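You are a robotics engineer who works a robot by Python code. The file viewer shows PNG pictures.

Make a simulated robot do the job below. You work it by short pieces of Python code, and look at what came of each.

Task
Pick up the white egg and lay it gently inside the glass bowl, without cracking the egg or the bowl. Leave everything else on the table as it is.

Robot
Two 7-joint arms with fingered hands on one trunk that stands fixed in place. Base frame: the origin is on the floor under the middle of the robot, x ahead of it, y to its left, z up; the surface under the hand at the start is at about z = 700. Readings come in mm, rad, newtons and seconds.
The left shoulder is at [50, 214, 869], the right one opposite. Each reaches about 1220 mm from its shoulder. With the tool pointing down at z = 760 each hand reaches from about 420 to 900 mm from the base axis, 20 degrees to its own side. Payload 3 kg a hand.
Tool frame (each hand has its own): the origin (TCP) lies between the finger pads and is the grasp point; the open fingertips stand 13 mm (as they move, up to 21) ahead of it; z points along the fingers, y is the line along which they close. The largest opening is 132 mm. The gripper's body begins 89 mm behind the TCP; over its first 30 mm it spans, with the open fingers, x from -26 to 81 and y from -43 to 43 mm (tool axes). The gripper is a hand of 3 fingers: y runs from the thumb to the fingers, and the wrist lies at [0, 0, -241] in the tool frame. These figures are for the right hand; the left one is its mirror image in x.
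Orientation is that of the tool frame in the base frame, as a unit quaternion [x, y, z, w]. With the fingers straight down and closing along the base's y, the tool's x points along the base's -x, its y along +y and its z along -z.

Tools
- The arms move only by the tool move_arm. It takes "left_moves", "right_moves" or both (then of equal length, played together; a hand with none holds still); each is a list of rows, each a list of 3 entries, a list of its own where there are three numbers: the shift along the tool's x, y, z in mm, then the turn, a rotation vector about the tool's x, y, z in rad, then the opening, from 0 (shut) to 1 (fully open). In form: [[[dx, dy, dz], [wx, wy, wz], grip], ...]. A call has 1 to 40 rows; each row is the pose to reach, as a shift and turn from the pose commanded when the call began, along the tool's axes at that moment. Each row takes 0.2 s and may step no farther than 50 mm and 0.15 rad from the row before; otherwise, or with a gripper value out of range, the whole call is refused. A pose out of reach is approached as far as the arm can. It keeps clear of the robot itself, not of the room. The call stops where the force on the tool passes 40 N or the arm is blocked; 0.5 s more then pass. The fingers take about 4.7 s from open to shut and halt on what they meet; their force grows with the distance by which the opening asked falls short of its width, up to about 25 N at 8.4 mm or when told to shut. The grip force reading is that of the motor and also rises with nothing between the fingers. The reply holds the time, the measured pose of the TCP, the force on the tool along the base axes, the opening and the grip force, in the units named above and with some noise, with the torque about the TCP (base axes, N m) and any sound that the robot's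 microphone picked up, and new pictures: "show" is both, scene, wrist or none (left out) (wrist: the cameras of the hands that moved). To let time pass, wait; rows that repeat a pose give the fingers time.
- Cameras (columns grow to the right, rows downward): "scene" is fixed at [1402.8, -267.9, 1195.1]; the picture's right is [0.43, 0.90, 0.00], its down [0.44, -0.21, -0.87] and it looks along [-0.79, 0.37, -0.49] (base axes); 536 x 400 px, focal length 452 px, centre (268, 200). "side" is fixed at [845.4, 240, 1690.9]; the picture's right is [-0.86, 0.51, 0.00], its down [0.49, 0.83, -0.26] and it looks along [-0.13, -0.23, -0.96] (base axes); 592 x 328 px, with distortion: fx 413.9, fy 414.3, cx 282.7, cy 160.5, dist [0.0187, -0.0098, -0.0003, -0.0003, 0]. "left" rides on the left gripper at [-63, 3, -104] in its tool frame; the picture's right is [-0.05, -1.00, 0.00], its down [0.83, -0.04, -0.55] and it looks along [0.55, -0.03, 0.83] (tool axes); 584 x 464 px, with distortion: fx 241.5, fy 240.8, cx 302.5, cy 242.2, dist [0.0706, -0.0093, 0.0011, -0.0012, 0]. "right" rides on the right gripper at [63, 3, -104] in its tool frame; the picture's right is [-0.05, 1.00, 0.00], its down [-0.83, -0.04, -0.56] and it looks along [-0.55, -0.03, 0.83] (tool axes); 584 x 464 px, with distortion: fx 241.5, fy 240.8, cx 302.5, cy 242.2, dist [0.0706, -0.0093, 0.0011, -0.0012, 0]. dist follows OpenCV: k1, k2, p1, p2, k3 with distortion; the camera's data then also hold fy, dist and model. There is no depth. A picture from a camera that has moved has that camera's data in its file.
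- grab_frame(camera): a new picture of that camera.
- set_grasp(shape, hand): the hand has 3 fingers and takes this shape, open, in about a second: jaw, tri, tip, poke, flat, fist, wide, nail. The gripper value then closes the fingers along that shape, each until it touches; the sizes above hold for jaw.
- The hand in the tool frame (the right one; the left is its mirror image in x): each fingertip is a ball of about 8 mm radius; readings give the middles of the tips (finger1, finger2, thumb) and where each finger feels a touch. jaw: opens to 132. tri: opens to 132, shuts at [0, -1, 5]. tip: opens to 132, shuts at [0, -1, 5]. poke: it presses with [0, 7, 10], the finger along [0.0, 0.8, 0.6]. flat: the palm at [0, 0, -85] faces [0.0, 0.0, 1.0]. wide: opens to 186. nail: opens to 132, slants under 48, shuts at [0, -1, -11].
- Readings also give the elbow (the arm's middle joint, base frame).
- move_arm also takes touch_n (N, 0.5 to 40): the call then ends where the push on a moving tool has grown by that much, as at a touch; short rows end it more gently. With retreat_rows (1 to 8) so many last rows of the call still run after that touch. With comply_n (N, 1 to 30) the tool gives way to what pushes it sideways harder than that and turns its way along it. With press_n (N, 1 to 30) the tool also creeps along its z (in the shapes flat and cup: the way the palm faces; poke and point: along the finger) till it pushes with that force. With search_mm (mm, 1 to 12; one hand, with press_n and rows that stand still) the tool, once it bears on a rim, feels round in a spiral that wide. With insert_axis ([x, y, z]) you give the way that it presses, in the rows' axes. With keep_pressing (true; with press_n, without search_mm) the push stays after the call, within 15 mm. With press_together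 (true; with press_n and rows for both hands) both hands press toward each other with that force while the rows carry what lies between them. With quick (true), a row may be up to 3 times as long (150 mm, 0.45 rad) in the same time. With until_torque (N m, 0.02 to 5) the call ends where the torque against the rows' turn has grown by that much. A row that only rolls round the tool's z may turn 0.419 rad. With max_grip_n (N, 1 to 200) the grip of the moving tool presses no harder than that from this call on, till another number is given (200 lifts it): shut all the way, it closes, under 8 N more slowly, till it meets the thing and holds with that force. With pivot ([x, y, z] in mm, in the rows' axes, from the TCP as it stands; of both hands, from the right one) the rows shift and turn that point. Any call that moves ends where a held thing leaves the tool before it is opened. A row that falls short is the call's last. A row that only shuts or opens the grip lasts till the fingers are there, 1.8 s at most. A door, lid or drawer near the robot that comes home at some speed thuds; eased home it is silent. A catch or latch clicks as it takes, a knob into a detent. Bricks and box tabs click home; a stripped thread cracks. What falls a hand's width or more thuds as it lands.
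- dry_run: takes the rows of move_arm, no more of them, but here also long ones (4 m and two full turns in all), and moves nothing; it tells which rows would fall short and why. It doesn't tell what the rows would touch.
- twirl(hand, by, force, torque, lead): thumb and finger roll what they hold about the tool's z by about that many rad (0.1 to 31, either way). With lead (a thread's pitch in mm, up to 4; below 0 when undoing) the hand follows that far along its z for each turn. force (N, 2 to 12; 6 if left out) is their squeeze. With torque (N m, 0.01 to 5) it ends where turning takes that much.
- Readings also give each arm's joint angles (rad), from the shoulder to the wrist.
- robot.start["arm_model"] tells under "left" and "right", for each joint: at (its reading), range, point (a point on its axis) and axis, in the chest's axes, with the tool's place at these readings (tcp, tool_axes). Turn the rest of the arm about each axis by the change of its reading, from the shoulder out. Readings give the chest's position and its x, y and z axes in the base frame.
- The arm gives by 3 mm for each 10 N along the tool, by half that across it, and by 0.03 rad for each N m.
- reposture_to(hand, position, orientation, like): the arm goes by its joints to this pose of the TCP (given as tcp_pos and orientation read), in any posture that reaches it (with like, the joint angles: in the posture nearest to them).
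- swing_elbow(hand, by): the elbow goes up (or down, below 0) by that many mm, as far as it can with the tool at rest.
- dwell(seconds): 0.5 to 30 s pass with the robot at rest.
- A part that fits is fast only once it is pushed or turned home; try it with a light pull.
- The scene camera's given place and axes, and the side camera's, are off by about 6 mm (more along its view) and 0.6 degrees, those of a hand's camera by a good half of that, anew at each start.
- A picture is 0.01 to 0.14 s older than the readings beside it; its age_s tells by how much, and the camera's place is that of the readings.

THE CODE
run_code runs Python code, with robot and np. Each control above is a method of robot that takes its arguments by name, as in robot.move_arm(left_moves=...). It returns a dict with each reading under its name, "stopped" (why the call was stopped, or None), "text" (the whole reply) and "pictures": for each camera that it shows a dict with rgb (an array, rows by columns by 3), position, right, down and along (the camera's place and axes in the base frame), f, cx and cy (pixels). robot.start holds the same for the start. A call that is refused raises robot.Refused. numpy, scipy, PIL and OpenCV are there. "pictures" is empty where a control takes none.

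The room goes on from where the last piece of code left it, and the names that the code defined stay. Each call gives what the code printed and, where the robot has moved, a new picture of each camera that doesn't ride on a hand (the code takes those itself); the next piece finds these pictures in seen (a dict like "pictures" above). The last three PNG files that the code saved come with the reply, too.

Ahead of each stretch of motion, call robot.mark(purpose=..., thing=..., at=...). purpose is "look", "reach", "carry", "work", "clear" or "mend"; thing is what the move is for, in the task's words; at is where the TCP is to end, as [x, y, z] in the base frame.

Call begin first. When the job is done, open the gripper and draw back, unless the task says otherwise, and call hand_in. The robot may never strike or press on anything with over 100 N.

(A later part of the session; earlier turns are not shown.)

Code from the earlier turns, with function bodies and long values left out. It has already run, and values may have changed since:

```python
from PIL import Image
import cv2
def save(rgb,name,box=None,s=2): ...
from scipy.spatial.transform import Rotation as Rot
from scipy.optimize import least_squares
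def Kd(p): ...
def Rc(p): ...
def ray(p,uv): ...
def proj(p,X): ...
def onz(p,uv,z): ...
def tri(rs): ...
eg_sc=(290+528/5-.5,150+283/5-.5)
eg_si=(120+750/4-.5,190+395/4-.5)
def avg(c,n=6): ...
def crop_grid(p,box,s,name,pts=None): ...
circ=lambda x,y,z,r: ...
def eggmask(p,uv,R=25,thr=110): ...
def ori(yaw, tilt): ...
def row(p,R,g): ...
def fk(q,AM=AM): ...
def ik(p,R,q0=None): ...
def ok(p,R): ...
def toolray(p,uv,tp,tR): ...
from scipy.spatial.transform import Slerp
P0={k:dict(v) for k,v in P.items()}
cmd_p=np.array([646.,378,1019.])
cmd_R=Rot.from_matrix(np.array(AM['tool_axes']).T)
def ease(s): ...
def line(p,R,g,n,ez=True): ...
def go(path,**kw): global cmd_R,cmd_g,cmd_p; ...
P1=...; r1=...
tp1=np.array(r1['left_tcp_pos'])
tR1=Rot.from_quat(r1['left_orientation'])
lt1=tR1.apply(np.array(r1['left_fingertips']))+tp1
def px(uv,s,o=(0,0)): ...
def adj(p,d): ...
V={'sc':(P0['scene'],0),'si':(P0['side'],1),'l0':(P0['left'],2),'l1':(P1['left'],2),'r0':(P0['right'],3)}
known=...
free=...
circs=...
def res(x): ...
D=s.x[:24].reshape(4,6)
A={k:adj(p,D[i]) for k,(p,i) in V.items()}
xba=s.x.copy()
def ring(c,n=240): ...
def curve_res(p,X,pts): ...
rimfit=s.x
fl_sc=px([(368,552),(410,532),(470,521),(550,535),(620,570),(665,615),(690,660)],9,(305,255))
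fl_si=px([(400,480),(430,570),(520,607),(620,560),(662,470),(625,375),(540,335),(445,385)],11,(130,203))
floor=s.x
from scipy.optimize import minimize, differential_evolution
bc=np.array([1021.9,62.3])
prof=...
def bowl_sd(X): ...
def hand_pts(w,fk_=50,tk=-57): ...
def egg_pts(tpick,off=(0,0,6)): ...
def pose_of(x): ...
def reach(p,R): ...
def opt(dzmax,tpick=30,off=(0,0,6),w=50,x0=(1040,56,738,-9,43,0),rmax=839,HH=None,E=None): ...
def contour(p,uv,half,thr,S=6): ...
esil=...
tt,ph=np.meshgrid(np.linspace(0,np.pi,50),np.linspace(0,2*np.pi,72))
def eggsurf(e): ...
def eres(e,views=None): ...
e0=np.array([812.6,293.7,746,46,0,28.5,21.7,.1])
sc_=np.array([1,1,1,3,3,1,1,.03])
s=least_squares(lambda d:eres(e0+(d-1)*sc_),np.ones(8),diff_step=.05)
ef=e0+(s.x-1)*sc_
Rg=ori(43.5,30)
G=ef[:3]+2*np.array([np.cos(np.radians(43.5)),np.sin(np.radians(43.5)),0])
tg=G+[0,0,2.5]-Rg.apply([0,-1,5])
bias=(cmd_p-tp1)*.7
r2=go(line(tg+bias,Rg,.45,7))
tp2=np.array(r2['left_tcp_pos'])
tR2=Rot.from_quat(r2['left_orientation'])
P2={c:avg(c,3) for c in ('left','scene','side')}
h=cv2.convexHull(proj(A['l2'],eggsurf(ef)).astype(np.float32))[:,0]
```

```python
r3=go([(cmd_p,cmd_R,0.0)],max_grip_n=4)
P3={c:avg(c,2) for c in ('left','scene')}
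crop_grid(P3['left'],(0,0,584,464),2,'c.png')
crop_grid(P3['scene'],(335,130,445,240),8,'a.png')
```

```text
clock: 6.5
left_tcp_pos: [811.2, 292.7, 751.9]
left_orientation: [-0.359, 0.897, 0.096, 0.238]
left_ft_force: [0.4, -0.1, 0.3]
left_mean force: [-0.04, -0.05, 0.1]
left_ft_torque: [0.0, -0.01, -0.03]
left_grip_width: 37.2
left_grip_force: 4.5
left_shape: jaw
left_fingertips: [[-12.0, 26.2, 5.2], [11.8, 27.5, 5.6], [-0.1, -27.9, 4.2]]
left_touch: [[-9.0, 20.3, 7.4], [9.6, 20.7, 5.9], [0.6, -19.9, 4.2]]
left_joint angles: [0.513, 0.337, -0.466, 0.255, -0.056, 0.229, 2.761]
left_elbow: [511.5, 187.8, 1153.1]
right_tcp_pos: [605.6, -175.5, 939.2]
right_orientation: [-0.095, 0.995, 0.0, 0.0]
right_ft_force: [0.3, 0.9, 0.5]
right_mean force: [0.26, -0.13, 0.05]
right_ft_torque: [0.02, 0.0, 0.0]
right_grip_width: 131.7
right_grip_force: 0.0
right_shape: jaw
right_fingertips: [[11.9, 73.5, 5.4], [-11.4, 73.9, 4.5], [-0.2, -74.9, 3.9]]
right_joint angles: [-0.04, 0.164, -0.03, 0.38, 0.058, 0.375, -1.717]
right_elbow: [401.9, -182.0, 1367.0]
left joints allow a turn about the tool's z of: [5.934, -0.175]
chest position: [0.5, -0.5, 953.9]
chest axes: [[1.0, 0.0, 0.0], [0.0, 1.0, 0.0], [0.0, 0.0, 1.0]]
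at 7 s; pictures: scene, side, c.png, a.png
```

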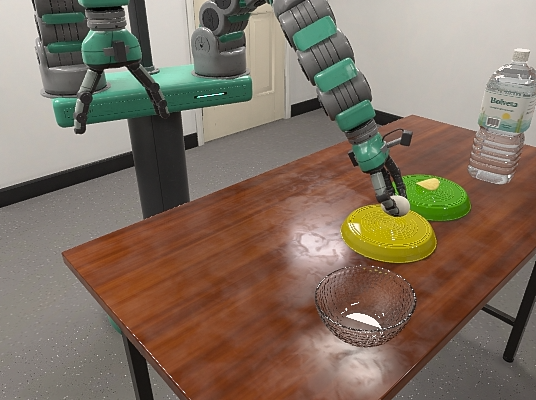

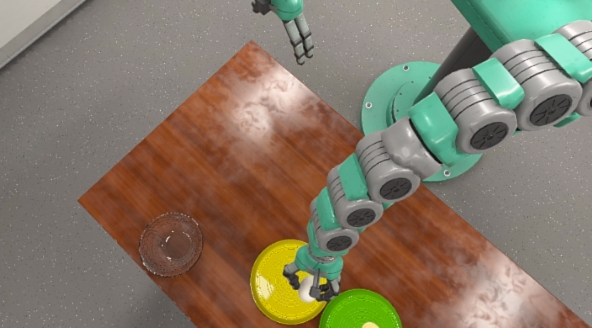

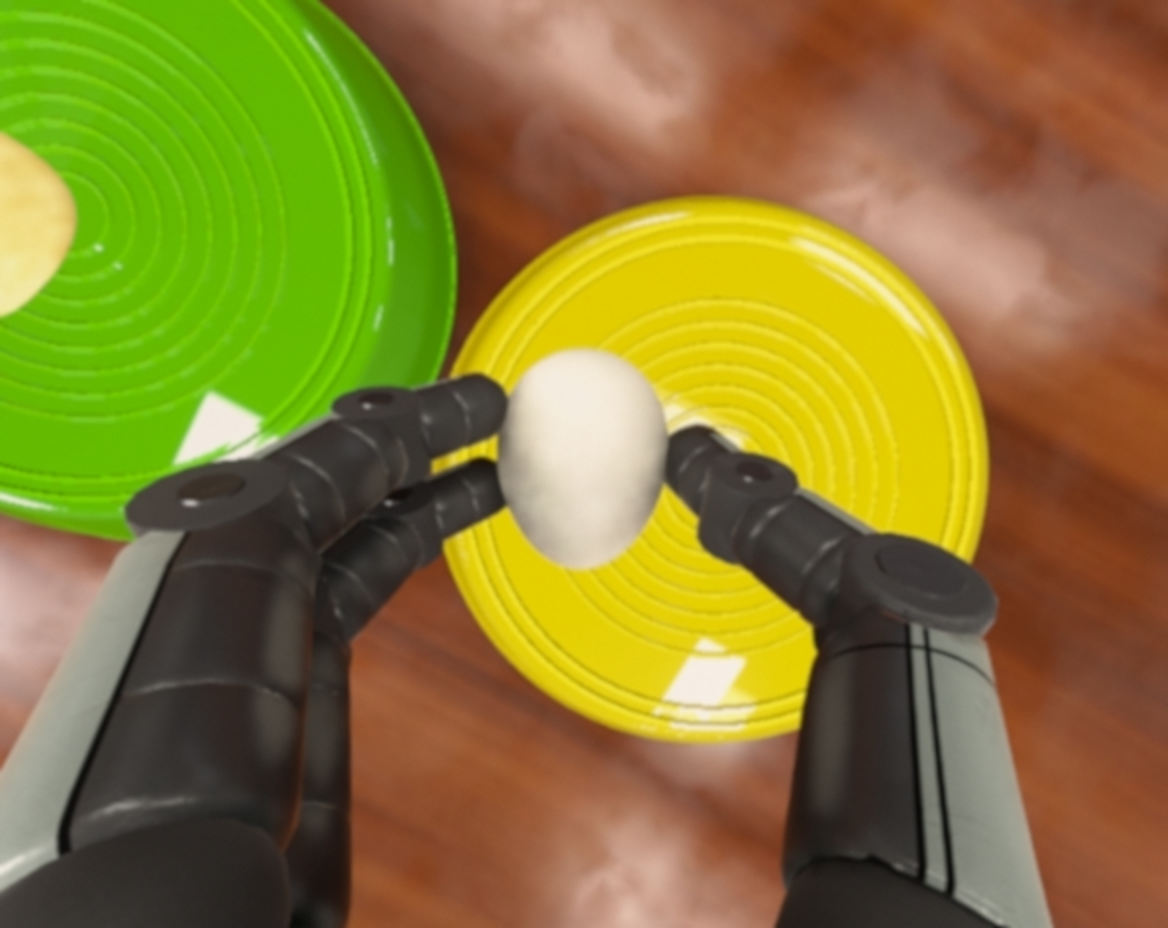

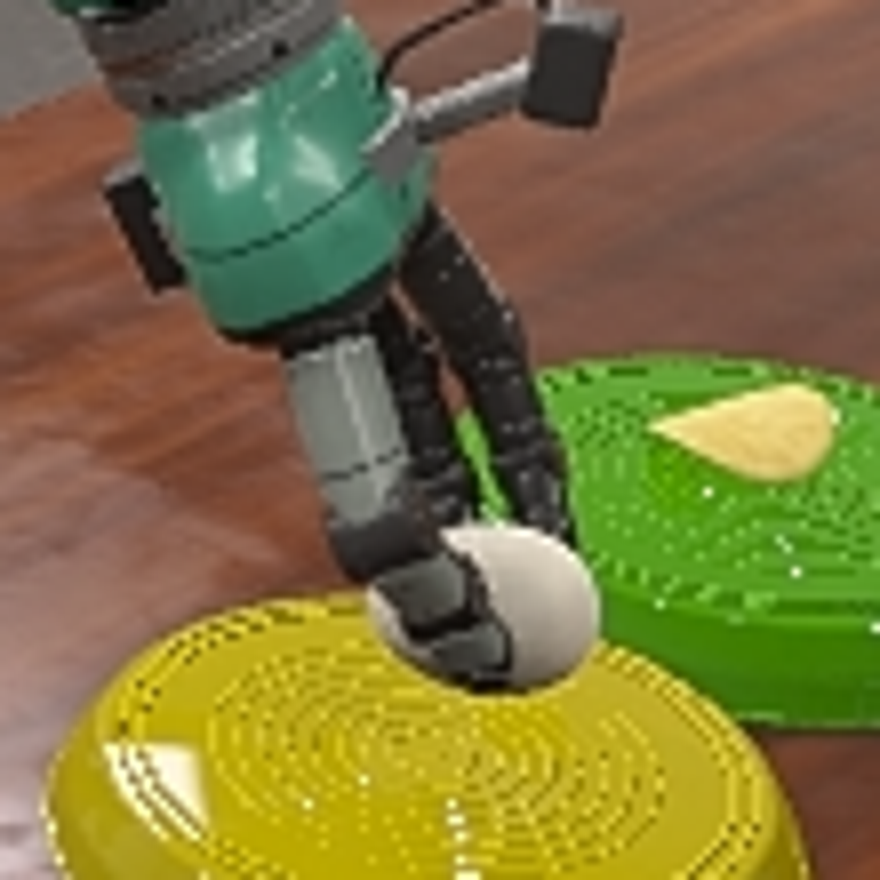

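```python
tp3=np.array(r3['left_tcp_pos']);tR3=Rot.from_quat(r3['left_orientation']);A['l3']=adj(P3['left'],D[2])
for v,tp,tR,L in (('l2',tp2,tR2,(((152,498),-23.5),((322,402),-22),((965,590),-12),((797,476),-10))),('l3',tp3,tR3,(((210,489),-23.5),((376,401),-22),((918,572),-12),((755,473),-10)))):
    for uv,x in L:
        o,d=toolray(A[v],px(uv,2),tp,tR);print(v,uv,o+d*(x-o[0])/d[0])
es=[('l3',contour(P3['left'],(292,229),70,95))]
s=least_squares(lambda d:np.r_[eres(np.r_[ef[:4]+(d-1),ef[4:]],es),(d[2]-1)*2],np.ones(4),diff_step=.05);ef3=np.r_[ef[:4]+s.x-1,ef[4:]]
off=tR3.inv().apply(ef3[:3]-tp3);print(ef3,off,np.std(s.fun))
```

```text
l2 (152, 498) [-23.5    52.801 -50.348]
l2 (322, 402) [-22.     49.045 -17.003]
l2 (965, 590) [-12.    -56.927 -49.442]
l2 (797, 476) [-10.    -44.248 -16.06 ]
l3 (210, 489) [-23.5    47.683 -48.061]
l3 (376, 401) [-22.     40.119 -15.192]
l3 (918, 572) [-12.    -52.23  -46.065]
l3 (755, 473) [-10.    -35.774 -15.523]
[813.792 293.361 747.916  24.266   1.782  28.349  21.8     0.1  ] [-0.048 -1.316  4.614] 6.299570336639889
at 7 s; pictures: none, as the robot has not moved
```

```python
sp=np.array(robot.start['left_tcp_pos']);sR=Rot.from_quat(robot.start['left_orientation'])
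for p,tp,tR in ((P0['left'],sp,sR),(P1['left'],tp1,tR1),(P2['left'],tp2,tR2),(P3['left'],tp3,tR3)):
    print(tR.inv().apply(p['position']-tp),tR.inv().apply(p['along']))
es=[('l3',px([(584,348),(620,356),(650,385),(665,425),(666,470),(650,520),(620,555),(582,569),(545,555),(515,520),(499,460),(510,400),(540,360)],2))]
s=least_squares(lambda d:np.r_[eres(np.r_[ef[:4]+(d-1),ef[4:]],es),(d[2]-1)*2],np.ones(4),diff_step=.05);ef3=np.r_[ef[:4]+s.x-1,ef[4:]]
off=tR3.inv().apply(ef3[:3]-tp3);print(ef3,off,np.std(s.fun))
```

```text
[ -65.023    4.267 -104.272] [ 0.555 -0.027  0.832]
[ -63.851    2.197 -102.965] [ 0.556 -0.027  0.83 ]
[ -65.193    3.468 -104.05 ] [ 0.552 -0.03   0.833]
[ -65.169    3.251 -104.19 ] [ 0.551 -0.03   0.834]
[811.862 294.423 745.411  44.849   1.782  28.349  21.8     0.1  ] [1.772 0.781 6.462] 0.5120556354678718
at 7 s; pictures: none, as the robot has not moved
```

```python
def hand_pts(w):
    k=(w-37)/22.6;y=w/2+8.3;S=[];lab=[]
    for x in (-12,12):
        J=np.array([(x,30,-93,10.5),(x,47.3+5*k,-50,10.5),(x,40+9*k,-17,9.5),(x,y,5,8)])
        for i in range(3):
            for s in np.linspace(0,1,9): S.append(J[i]+(J[i+1]-J[i])*s);lab.append(f'f{x}_{i+s:.1f}')
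    J=np.array([(0,-28,-90,12),(0,-52.5-4.7*k,-48,12),(0,-36-8.5*k,-16.5,10),(0,-y-.5,4.5,8.5)])
    for i in range(3):
        for s in np.linspace(0,1,9): S.append(J[i]+(J[i+1]-J[i])*s);lab.append(f't_{i+s:.1f}')
    for yy in np.linspace(-36,36,9): S.append((20,yy,-95,9));lab.append('palm')
    for yy in (-7,7): S.append((34,yy,-100,3));lab.append('block')
    return np.array(S),lab
Et=tR3.inv().apply(eggsurf(ef3)[::5]-tp3)
xp=opt(1,off=off,w=48,E=Et);opt(3,off=off,w=48,E=Et)
pp,Rp=pose_of(xp)
B=np.array([cmd_p,cmd_p+[0,0,115],pp+[-20,15,150],pp+[-2,0,62]]);n=22
sl=Slerp([0,1],Rot.concatenate([cmd_R,Rp]));path=[]
Hh,_=hand_pts(37)
for i in range(1,n+1):
    s=ease(i/n);p=(1-s)**3*B[0]+3*s*(1-s)**2*B[1]+3*s*s*(1-s)*B[2]+s**3*B[3];R=sl(ease(s));path.append((p,R,0.))
    print(p.round(),round((bowl_sd(R.apply(Hh[:,:3])+p)-Hh[:,3]).min()),round(bowl_sd(R.apply(Et)+p).min()))
d=robot.dry_run(left_moves=[row(*w) for w in path]+[row(pp+[0,0,30],Rp,0),row(pp-[0,0,4],Rp,0)]);print(d['text'])
if 'fall short' not in d['text'] and min(bowl_sd(R.apply(Et)+p).min() for p,R,g in path)>14:
    robot.mark(purpose='carry',thing='white egg into the glass bowl',at=list(map(float,pp)))
    r4=go(path)
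    P4={c:avg(c,3) for c in ('left','scene','side','right')}
    crop_grid(P4['left'],(0,0,584,464),2,'c.png')
    crop_grid(P4['scene'],(290,190,440,355),6,'a.png')
```

```text
1 30 [1039.3   53.9  734.   -10.7   42.6   -7.7    2. ] egg [20.5 -8.4  1. ] gap 0.1 839 [('t_1.2', 2.0), ('t_3.0', 2.0), ('f12_1.0', 2.0), ('f12_1.0', 2.0), ('t_1.1', 2.0), ('t_1.4', 2.7)]
3 30 [1040.    54.   736.   -11.    42.9   -6.6    2.7] egg [21.2 -8.3  3. ] gap 0.9 839 [('t_3.0', 2.7), ('f12_1.0', 2.7), ('f12_1.0', 2.7), ('t_1.2', 2.7), ('t_1.1', 2.9), ('t_1.4', 3.3)]
[812. 293. 755.] 179 221
[812. 293. 761.] 180 220
[814. 292. 770.] 180 218
[817. 288. 781.] 179 213
[822. 283. 793.] 177 206
[830. 273. 806.] 172 195
[842. 261. 818.] 164 180
[857. 244. 830.] 150 161
[876. 225. 839.] 130 139
[896. 203. 846.] 110 115
[918. 179. 851.] 92 91
[940. 156. 852.] 79 71
[961. 133. 851.] 73 57
[981. 112. 847.] 59 50
[997.  95. 841.] 49 50
[1011.   80.  834.] 46 53
[1021.   70.  825.] 45 53
[1029.   62.  817.] 43 46
[1033.   58.  809.] 39 37
[1036.   55.  802.] 36 31
[1037.   54.  798.] 34 27
[1037.   54.  796.] 33 26
every row is in reach
left fingertips at the last pose, as now bent (base frame): [[1054.0, 79.0, 732.0], [1036.0, 80.0, 716.0], [1039.0, 27.0, 729.0]]
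clock: 11.3
left_tcp_pos: [1037.2, 53.9, 794.5]
left_orientation: [0.024, 0.932, -0.058, 0.358]
left_ft_force: [-1.2, -0.3, 0.5]
left_ft_torque: [0.0, 0.0, -0.03]
left_grip_width: 37.0
left_grip_force: 4.0
left_shape: jaw
left_fingertips: [[-12.0, 26.2, 5.2], [11.8, 27.5, 5.6], [-0.1, -27.9, 4.2]]
left_touch: [[-9.4, 20.8, 7.1], [8.6, 21.2, 5.7], [-0.5, -20.1, 4.1]]
left_joint angles: [0.047, 0.569, -0.14, -0.054, -0.07, 0.305, 1.758]
left_elbow: [602.6, 146.0, 1015.5]
right_tcp_pos: [605.7, -175.4, 939.2]
right_orientation: [-0.095, 0.995, 0.0, 0.0]
right_ft_force: [0.9, -0.4, 0.3]
right_ft_torque: [0.0, 0.01, -0.01]
right_grip_width: 131.7
right_grip_force: 0.0
right_shape: jaw
right_fingertips: [[11.9, 73.5, 5.4], [-11.4, 73.9, 4.5], [-0.2, -74.9, 3.9]]
right_joint angles: [-0.042, 0.164, -0.03, 0.38, 0.058, 0.375, -1.717]
right_elbow: [401.9, -182.0, 1367.0]
left joints allow a turn about the tool's z of: [4.712, -1.396]
chest position: [0.5, -0.5, 953.9]
chest axes: [[1.0, -0.0001, 0.0], [0.0001, 1.0, 0.0], [0.0, 0.0, 1.0]]
at 11 s; pictures: scene, side, c.png, a.png
```

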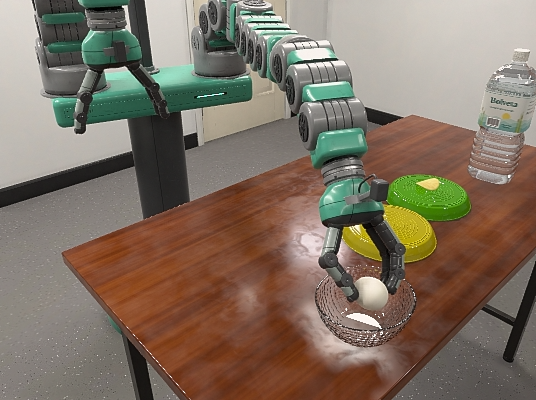

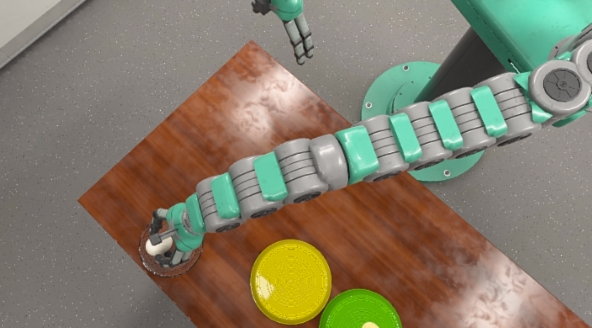

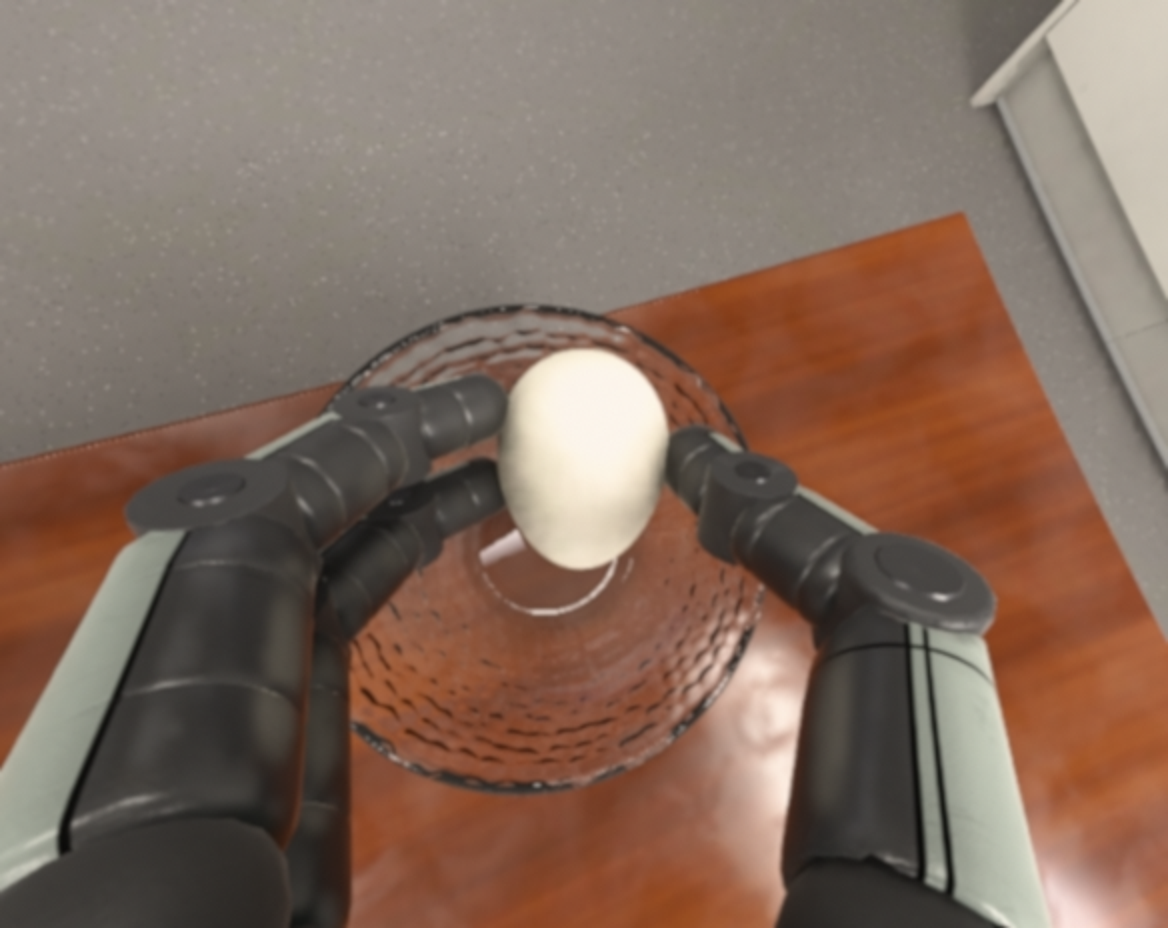

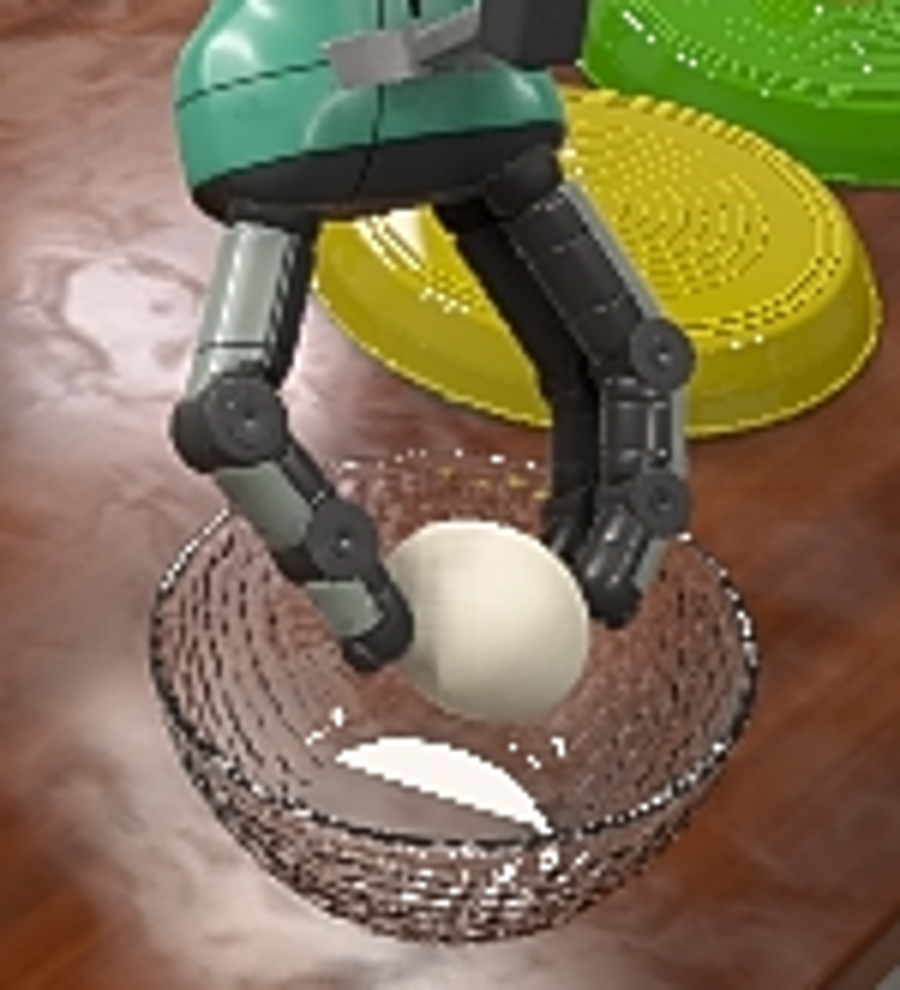

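```python
camT=np.array([-65.15,3.5,-104.15]);camR=tR3.inv()*Rot.from_matrix(Rc(P3['left']).T)
def tcp_from_cam(p):
    R=Rot.from_matrix(Rc(p).T)*camR.inv();return p['position']-R.apply(camT),R
tp4,tR4=tcp_from_cam(P4['left']);print(tp4,cmd_p,(tR4*cmd_R.inv()).as_rotvec())
tp1b,tR1b=tcp_from_cam(P1['left']);lt1b=tR1b.apply(np.array(r1['left_fingertips']))+tp1b
lt4=tR4.apply(r4['left_fingertips'])+tp4;lt2=tR2.apply(r2['left_fingertips'])+tp2
V['l2']=(P2['left'],2);V['l4']=(P4['left'],2)
kn=[]
for v,X,uv in known:
    for j in range(3):
        if np.allclose(X,lt1[j]): X=lt1b[j]
    kn.append((v,X,uv))
e4=tp4+tR4.apply(off)
kn+=[('l2',lt2[0],px((428,402),2)),('l2',lt2[1],px((441,484),2)),('l2',lt2[2],px((739,460),2)),
('sc',e4,px((485,620),6,(290,190))),('sc',lt4[0],px((612,597),6,(290,190))),('sc',lt4[2],px((377,636),6,(290,190)))]
fr=[free[0],free[1]+[('l4',px((964,211),2))],free[2]+[('l2',px((715,485),2))],free[3]+[('l2',px((591,457),2))]]
rim_l4=px([(345,390),(385,352),(440,324),(490,311),(540,308),(600,318),(660,347),(710,390),(742,440),(760,595),(742,650),(705,708),(650,755),(590,780),(530,790),(470,783),(410,762),(360,730)],2)
fl_l4=px([(484,572),(497,595),(520,609),(545,613),(575,607),(600,590),(613,565)],2)
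cs=[circs[0]+[('l4',rim_l4)],circs[1]+[('l2',px([(990,470),(912,668),(712,743),(520,660),(905,275),(712,195),(525,272)],2))],[('sc',fl_sc),('si',fl_si),('l4',fl_l4)]]
def res2(x):
    D=x[:24].reshape(4,6);F=x[24:36].reshape(-1,3);C=[x[36:44],np.r_[x[44:48],0,0,0,0],np.r_[x[48:52],0,0,0,0]]
    A={k:adj(p,D[i]) for k,(p,i) in V.items()}
    r=[(D/np.array([[4,4,8,.007,.007,.007]]*2+[[2.5,2.5,4,.004,.004,.004]]*2)).ravel()]
    for v,X,uv in kn:
        dist=np.linalg.norm(X-A[v]['position']);sg=np.hypot(.5,1.2*A[v]['f']/dist)
        r.append((proj(A[v],X)[0]-uv)/sg)
    for X,obs in zip(F,fr):
        for v,uv in obs: r.append((proj(A[v],X)[0]-uv)/(.5 if v in('sc','si') else 1))
    for c,obs in zip(C,cs):
        for v,pts in obs: r.append(np.array(curve_res(A[v],ring(c),pts))/(1.5 if v[0]=='l' else .8))
    r.append([(F[0,2]-F[1,2])/.5,(C[1][2]-F[0,2]-2)/2])
    return np.concatenate(r)
x0=np.r_[xba[:36],rimfit,xba[40:44],floor]
s=least_squares(res2,x0,x_scale=np.r_[np.tile([1,1,1,.002,.002,.002],4),np.ones(len(x0)-24)],loss='soft_l1')
D2=s.x[:24].reshape(4,6);print(D2);print(s.x[24:36].reshape(-1,3));print(s.x[36:44],s.x[44:48],s.x[48:]);print(np.std(s.fun),abs(s.fun).max());xb2=s.x
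A2={k:adj(p,D2[i]) for k,(p,i) in V.items()}
# knuckles by two views
for a,b in (((251,415),(918,572)),((345,541),(755,473)),((665,355),(210,489)),((665,503),(376,401))):
    X,e=tri([ray(A2['sc'],px(a,6,(290,190))),ray(A2['l4'],px(b,2))]);print(tR4.inv().apply(X-tp4),e[0])
im=np.array(Image.fromarray(P4['scene']['rgb']).crop((290,190,440,355)).resize((900,990),Image.BICUBIC))
W=tR4.apply(Hh[:,:3])+tp4
for X,rr in list(zip(W,Hh[:,3]))[::4]:
    q=(proj(A2['sc'],X)[0]+.5-[290,190])*6;cv2.circle(im,tuple(int(k) for k in q),int(6*rr*452/((X-A2['sc']['position'])@A2['sc']['along'])),(0,255,255),1)
Image.fromarray(im).save('a.png')
```

```text
[1034.926   53.561  792.947] [1037.296   53.888  796.015] [ 0.     0.006 -0.004]
[[ -8.198   0.123 -11.807   0.001  -0.008  -0.009]
 [  0.188   3.291   6.492  -0.003  -0.002  -0.   ]
 [  4.733   2.537   3.626  -0.002  -0.002  -0.006]
 [ -0.189  -1.854  -0.676  -0.001  -0.008   0.003]]
[[ 607.277 -325.789  699.162]
 [1178.597 -157.389  699.163]
 [ 833.918  260.951  727.061]
 [ 812.832  292.755  746.472]]
[1019.188   61.227  766.014   68.862    3.553    6.082    0.021    0.133] [836.152 259.302 704.171  93.288] [1018.774   62.028  705.28    28.55 ]
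0.8645786075925576 4.675870674691282
[-10.923 -52.156 -46.774] 0.15490572166829
[ -9.518 -35.336 -16.531] 0.2938278139772897
[-20.239  50.92  -44.796] 0.24695087048159414
[-19.656  41.835 -11.879] 0.2701789581497316
at 11 s; pictures: a.png
```

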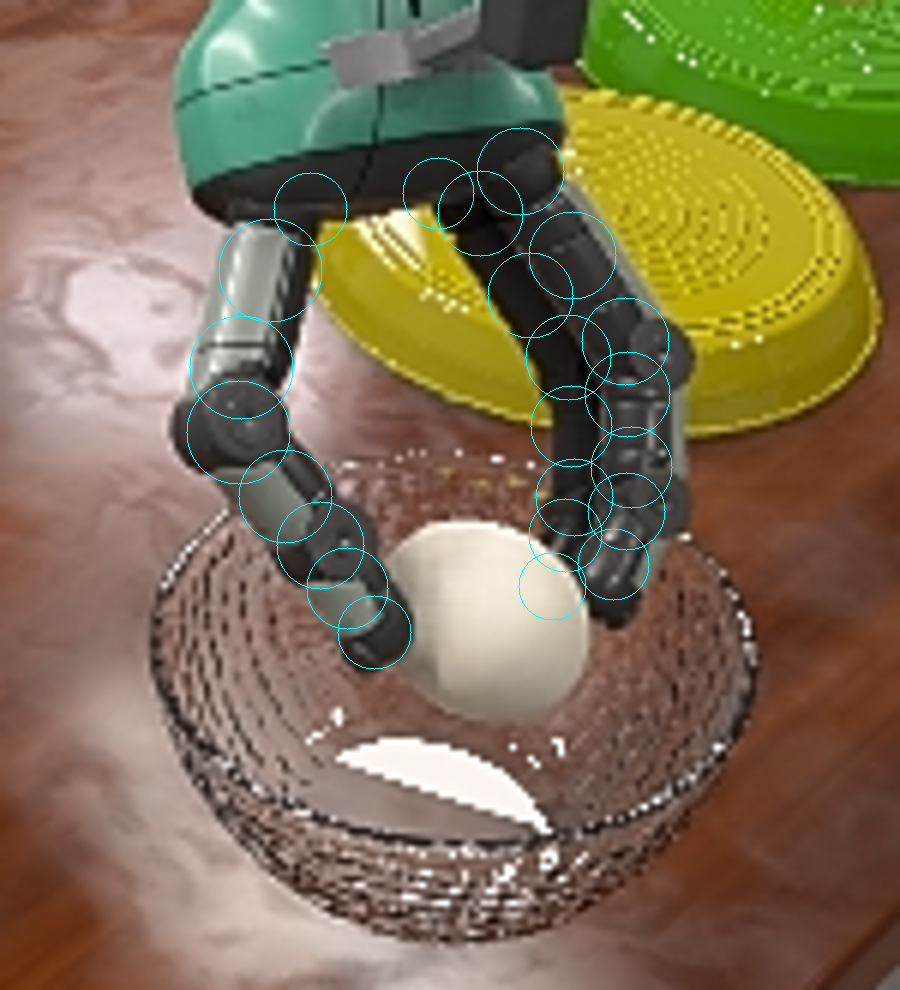

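```python
for i in range(3):
    p=robot.grab_frame(camera='left')['pictures']['left'];print(tcp_from_cam(p)[0])
bc=np.array([1019.1,61.5])
def bowl_sd(X):
    d=X[:,:2]-bc;r=np.hypot(*d.T);a=np.arctan2(d[:,1],d[:,0])
    dz=3.3*np.cos(a)+5.6*np.sin(a)
    pz=prof[None,:,1]+dz[:,None]*((prof[:,1]-703.5)/62)[None,:]
    pr=np.broadcast_to(prof[:,0],pz.shape)
    ar,az=pr[:,:-1],pz[:,:-1];er,ez=np.diff(pr,axis=1),np.diff(pz,axis=1)
    t=np.clip(((r[:,None]-ar)*er+(X[:,2:3]-az)*ez)/(er**2+ez**2),0,1)
    return np.hypot(r[:,None]-ar-t*er,X[:,2:3]-az-t*ez).min(1)-2
def hand_pts(w):
    k=(w-37)/22.6;y=w/2+8.3;S=[];lab=[]
    for x in (-12,12):
        J=np.array([(x,32,-90,10.5),(x,50+5*k,-47,10),(x,41.5+9*k,-14,9),(x,y,5,8)])
        for i in range(3):
            for s in np.linspace(0,1,9): S.append(J[i]+(J[i+1]-J[i])*s);lab.append(f'f{x}_{i+s:.1f}')
    J=np.array([(0,-28,-90,12),(0,-52.5-4.7*k,-47.5,12),(0,-35.6-8.5*k,-16.5,10),(0,-y-.5,4.5,8.5)])
    for i in range(3):
        for s in np.linspace(0,1,9): S.append(J[i]+(J[i+1]-J[i])*s);lab.append(f't_{i+s:.1f}')
    for yy in np.linspace(-36,36,9): S.append((20,yy,-95,9));lab.append('palm')
    for yy in (-7,7): S.append((34,yy,-100,3));lab.append('block')
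    return np.array(S),lab
xp=opt(1,off=off,w=48,E=Et);xp2=opt(2,off=off,w=48,E=Et);opt(4,off=off,w=48,E=Et)
for w in (37,44,48,52):
    Hh,lab=hand_pts(w);p,R=pose_of(xp2)
    print(w,[round((bowl_sd(R.apply(Hh[:,:3])+p+[0,0,dz])-Hh[:,3]).min(),1) for dz in (-3,0,3,10,20,40)])
```

```text
[1034.926   53.561  792.947]
[1034.926   53.561  792.947]
[1034.926   53.561  792.947]
1 30 [1036.    52.1  734.1  -11.3   41.7   -6.6    1.5] egg [19.8 -9.5  1. ] gap 0.1 839 [('t_1.2', 1.5), ('t_3.0', 1.5), ('f12_1.0', 1.5), ('f12_1.0', 1.5), ('t_1.1', 1.8), ('t_1.4', 2.1)]
2 30 [1035.1   51.6  735.1  -11.6   41.5   -7.1    1.9] egg [ 18.9 -10.    2. ] gap 1.3 839 [('t_3.0', 1.9), ('f12_1.0', 1.9), ('f12_1.0', 1.9), ('t_1.2', 1.9), ('t_1.4', 2.2), ('t_1.1', 2.5)]
4 30 [1035.3   51.4  737.1  -12.1   41.6   -6.     2.8] egg [ 19.2 -10.1   4. ] gap 2.5 839 [('t_3.0', 2.8), ('t_1.2', 2.8), ('t_1.4', 2.8), ('f12_1.0', 2.8), ('f12_1.0', 2.8), ('t_1.5', 3.5)]
37 [np.float64(1.9), np.float64(4.0), np.float64(4.9), np.float64(6.6), np.float64(9.5), np.float64(20.4)]
44 [np.float64(0.8), np.float64(2.7), np.float64(3.6), np.float64(5.2), np.float64(8.2), np.float64(17.8)]
48 [np.float64(0.2), np.float64(1.9), np.float64(2.8), np.float64(4.4), np.float64(7.4), np.float64(16.4)]
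52 [np.float64(-1.0), np.float64(0.4), np.float64(1.9), np.float64(3.6), np.float64(6.6), np.float64(15.0)]
at 11 s; pictures: none, as the robot has not moved
```

```python
bias=cmd_p-tp4;biasR=cmd_R*tR4.inv()
Rt=ori(-11.3,41.9)*Rot.from_euler('z',-6.7,degrees=True)
tgt=np.array([1035.6,52.0,742.])
path=line(tgt+bias,biasR*Rt,0.,12)
print(robot.dry_run(left_moves=[row(*w) for w in path]+[row(tgt+bias-[0,0,14],biasR*Rt,0)])['text'])
r5=go(path,touch_n=2)
def look():
    Q={c:avg(c,2) for c in ('left','scene','side','right')}
    tp,tR=tcp_from_cam(Q['left']);print('tcp',tp,'cmd',cmd_p)
    crop_grid(Q['left'],(0,0,584,464),2,'c.png',proj(adj(Q['left'],D2[2]),ring(xb2[36:44],60)))
    crop_grid(Q['scene'],(290,210,440,360),6,'a.png',proj(A2['sc'],ring(xb2[36:44],40)))
    crop_grid(Q['right'],(320,310,440,440),7,'b.png')
    return Q,tp,tR
P5,tp5,tR5=look()
Hh,lab=hand_pts(37);c=bowl_sd(tR5.apply(Hh[:,:3])+tp5)-Hh[:,3];print([(lab[i],round(float(c[i]),1)) for i in np.argsort(c)[:8]],bowl_sd(tR5.apply(Et)+tp5).min())
```

```text
every row is in reach
left fingertips at the last pose, as now bent (base frame): [[1053.0, 77.0, 733.0], [1035.0, 79.0, 717.0], [1038.0, 25.0, 730.0]]
clock: 14.4
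left_tcp_pos: [1037.3, 51.7, 744.5]
left_orientation: [0.035, 0.933, -0.054, 0.355]
left_ft_force: [-0.6, 0.4, -1.1]
left_ft_torque: [0.01, -0.01, 0.01]
left_grip_width: 37.0
left_grip_force: 4.0
left_shape: jaw
left_fingertips: [[-12.0, 26.2, 5.2], [11.8, 27.5, 5.6], [-0.1, -27.9, 4.2]]
left_touch: [[-9.2, 21.4, 7.5], [8.8, 20.9, 6.6], [1.0, -20.8, 4.6]]
left_joint angles: [-0.086, 0.581, -0.047, -0.04, -0.007, 0.274, 1.672]
left_elbow: [604.8, 133.4, 985.2]
right_tcp_pos: [605.7, -175.3, 939.2]
right_orientation: [-0.095, 0.995, 0.0, 0.0]
right_ft_force: [-0.4, 0.3, -0.2]
right_ft_torque: [-0.02, -0.01, 0.0]
right_grip_width: 131.7
right_grip_force: 0.1
right_shape: jaw
right_fingertips: [[11.9, 73.5, 5.4], [-11.4, 73.9, 4.5], [-0.2, -74.9, 3.9]]
right_joint angles: [-0.042, 0.164, -0.03, 0.38, 0.058, 0.375, -1.717]
right_elbow: [401.9, -182.0, 1367.0]
left joints allow a turn about the tool's z of: [4.712, -1.396]
chest position: [0.5, -0.5, 953.9]
chest axes: [[1.0, 0.0, 0.0], [0.0, 1.0, 0.0], [0.0, 0.0, 1.0]]
tcp [1036.538   52.209  743.186] cmd [1037.97    52.327  745.068]
[('f12_1.0', 6.0), ('f12_1.0', 6.0), ('f12_0.9', 7.1), ('f12_1.1', 7.7), ('f12_0.8', 7.9), ('f12_0.6', 9.1), ('t_1.4', 9.1), ('f12_1.2', 9.2)] 4.861106405666206
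at 14 s; pictures: scene, side, c.png, a.png, b.png
```

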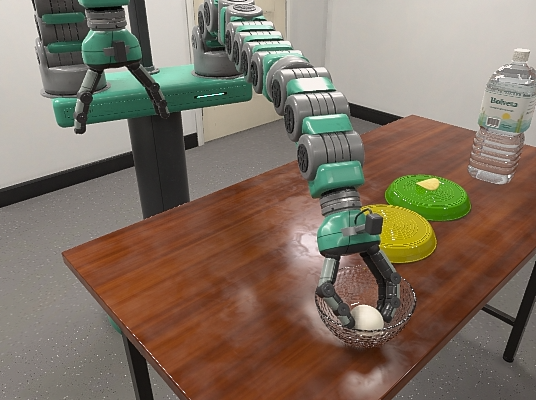

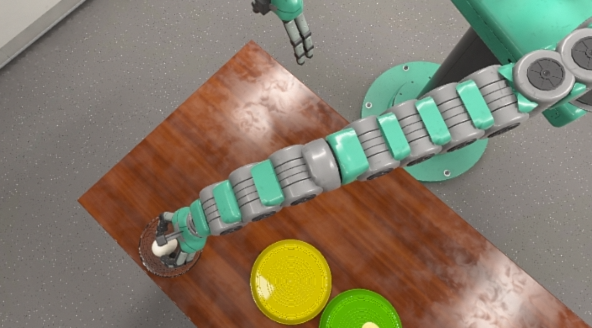

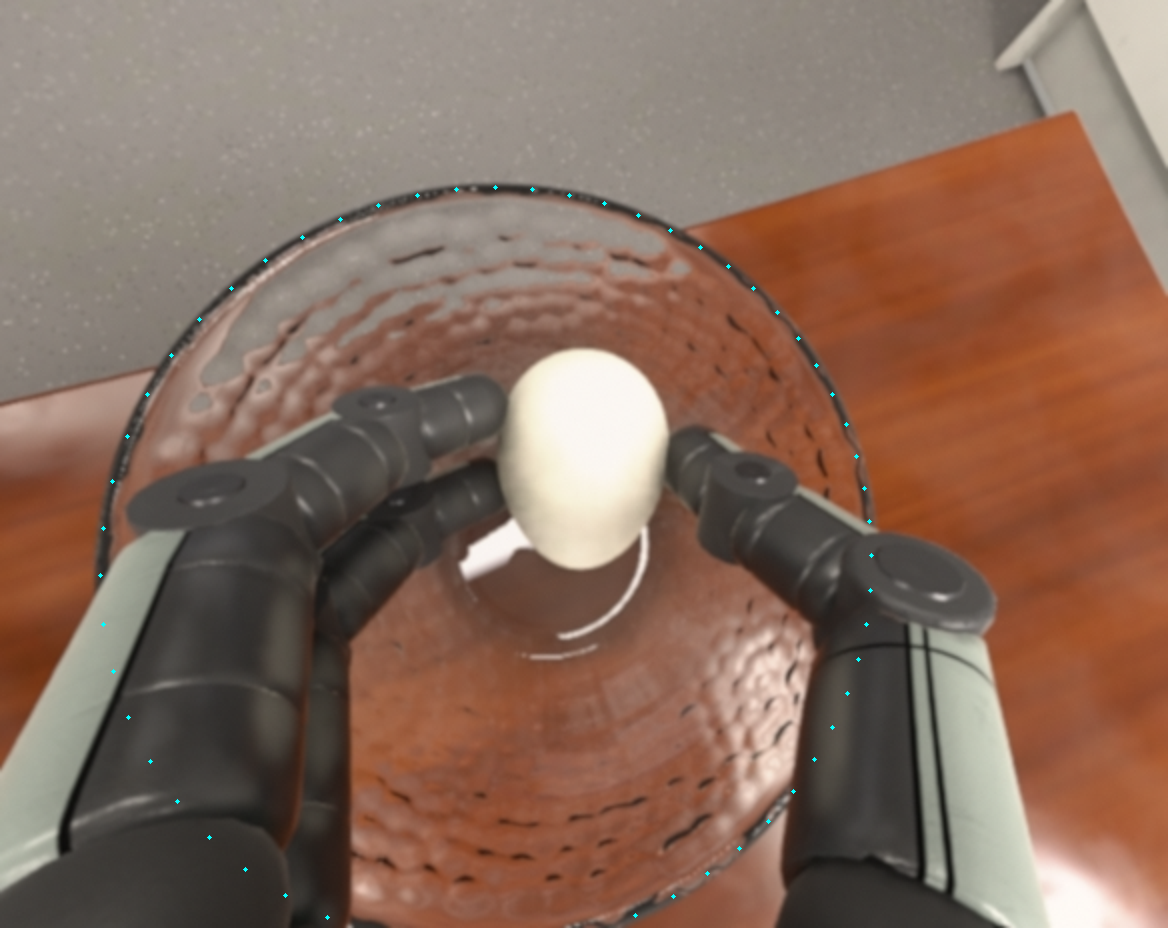

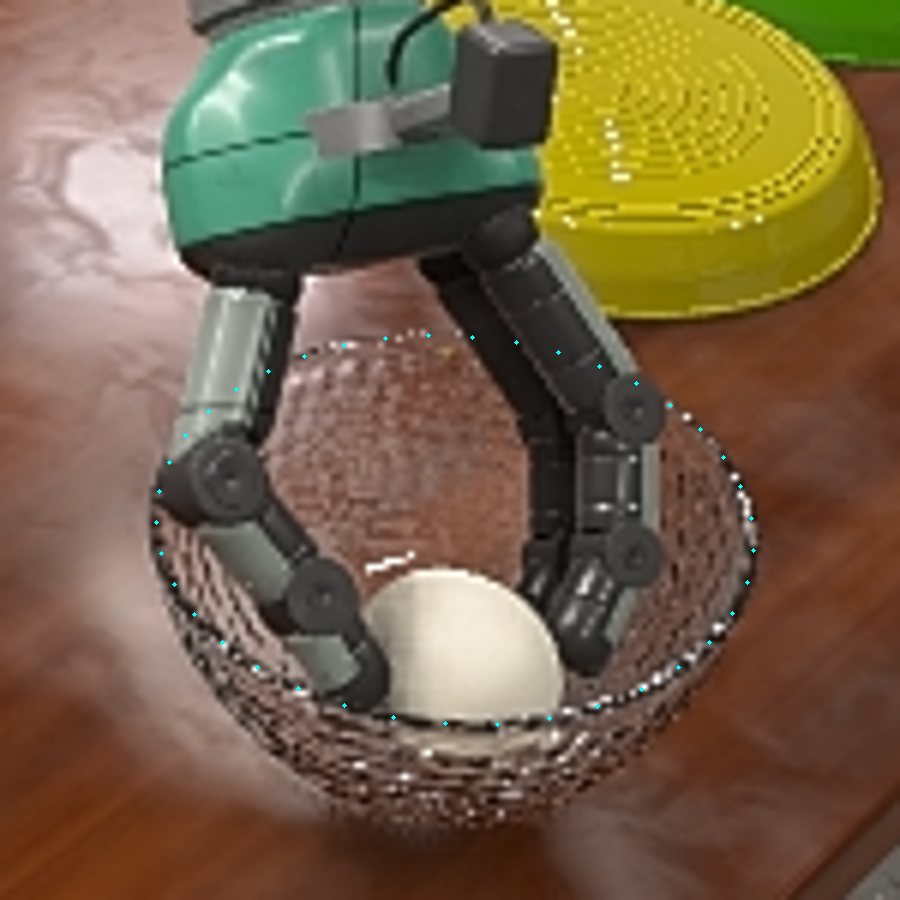

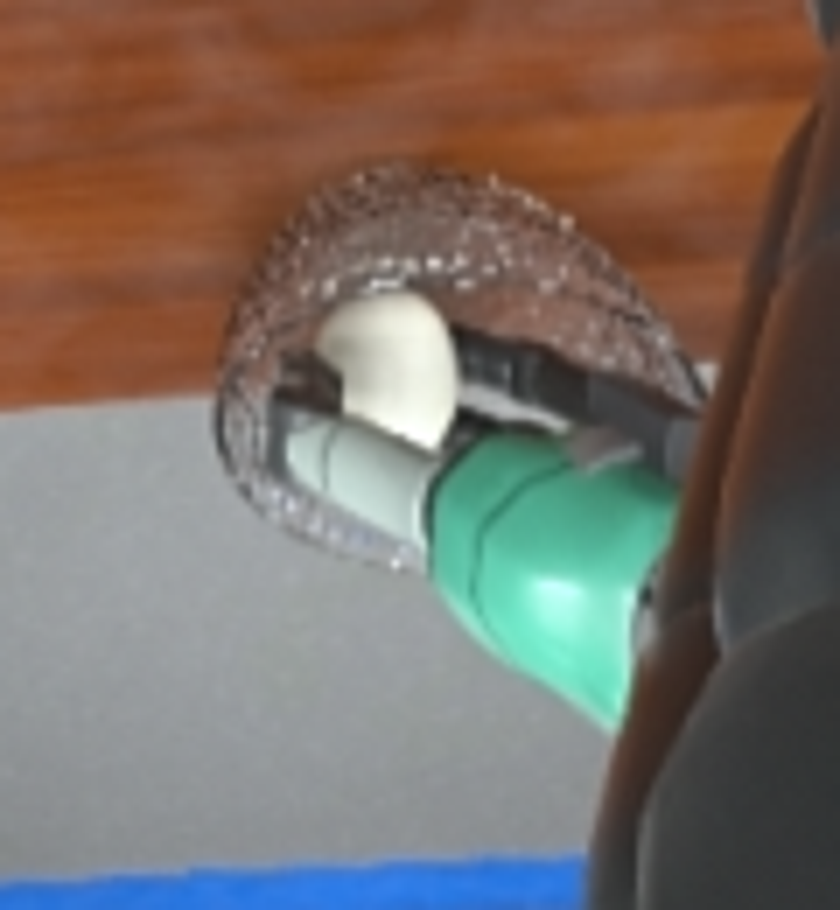

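```python
c5=cmd_p.copy();R5=cmd_R
path=[(c5+[-1.8*min(1,i/6),0,-i],R5,0.) for i in range(1,14)]
r6=go(path,touch_n=1.0)
P6,tp6,tR6=look()
c=bowl_sd(tR6.apply(Hh[:,:3])+tp6)-Hh[:,3];print([(lab[i],round(float(c[i]),1)) for i in np.argsort(c)[:8]],bowl_sd(tR6.apply(Et)+tp6).min(),(tR6.apply(Et)+tp6)[:,2].min())
```

```text
clock: 17.4
left_tcp_pos: [1035.3, 52.1, 733.2]
left_orientation: [0.035, 0.932, -0.054, 0.357]
left_ft_force: [0.3, -0.2, 0.3]
left_ft_torque: [0.0, -0.01, -0.02]
left_grip_width: 37.5
left_grip_force: 4.4
left_shape: jaw
left_fingertips: [[-12.0, 26.2, 5.2], [11.6, 26.6, 4.2], [-0.1, -27.9, 4.2]]
left_touch: [[-9.8, 20.1, 7.3], [8.8, 20.6, 4.7], [-0.1, -19.9, 4.5]]
left_joint angles: [-0.087, 0.583, -0.049, -0.033, -0.009, 0.264, 1.674]
left_elbow: [602.4, 132.0, 981.1]
right_tcp_pos: [605.7, -175.3, 939.2]
right_orientation: [-0.095, 0.995, 0.0, 0.0]
right_ft_force: [-0.7, 1.4, -0.5]
right_ft_torque: [0.04, 0.02, -0.01]
right_grip_width: 131.7
right_grip_force: 0.0
right_shape: jaw
right_fingertips: [[11.9, 73.5, 5.4], [-11.4, 73.9, 4.5], [-0.2, -74.9, 3.9]]
right_joint angles: [-0.042, 0.164, -0.03, 0.38, 0.058, 0.375, -1.717]
right_elbow: [401.9, -182.0, 1367.0]
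left joints allow a turn about the tool's z of: [4.712, -1.396]
chest position: [0.5, -0.5, 953.9]
chest axes: [[1.0, 0.0, 0.0], [0.0, 1.0, 0.0], [0.0, 0.0, 1.0]]
stopped in row 13 (left hand): the force on the tool changed by as much as was asked; the commanded pose now lies on the row's line, as far along as the tool got
tcp [1034.086   51.876  731.069] cmd [1035.3   52.1  733.2]
[('t_1.0', 0.6), ('t_1.0', 0.6), ('t_1.1', 0.6), ('t_1.2', 1.6), ('f12_1.0', 2.3), ('f12_1.0', 2.3), ('t_1.4', 3.1), ('f12_0.9', 3.4)] -1.9977464097660231 703.502253590234
at 17 s; pictures: scene, side, c.png, a.png, b.png
```

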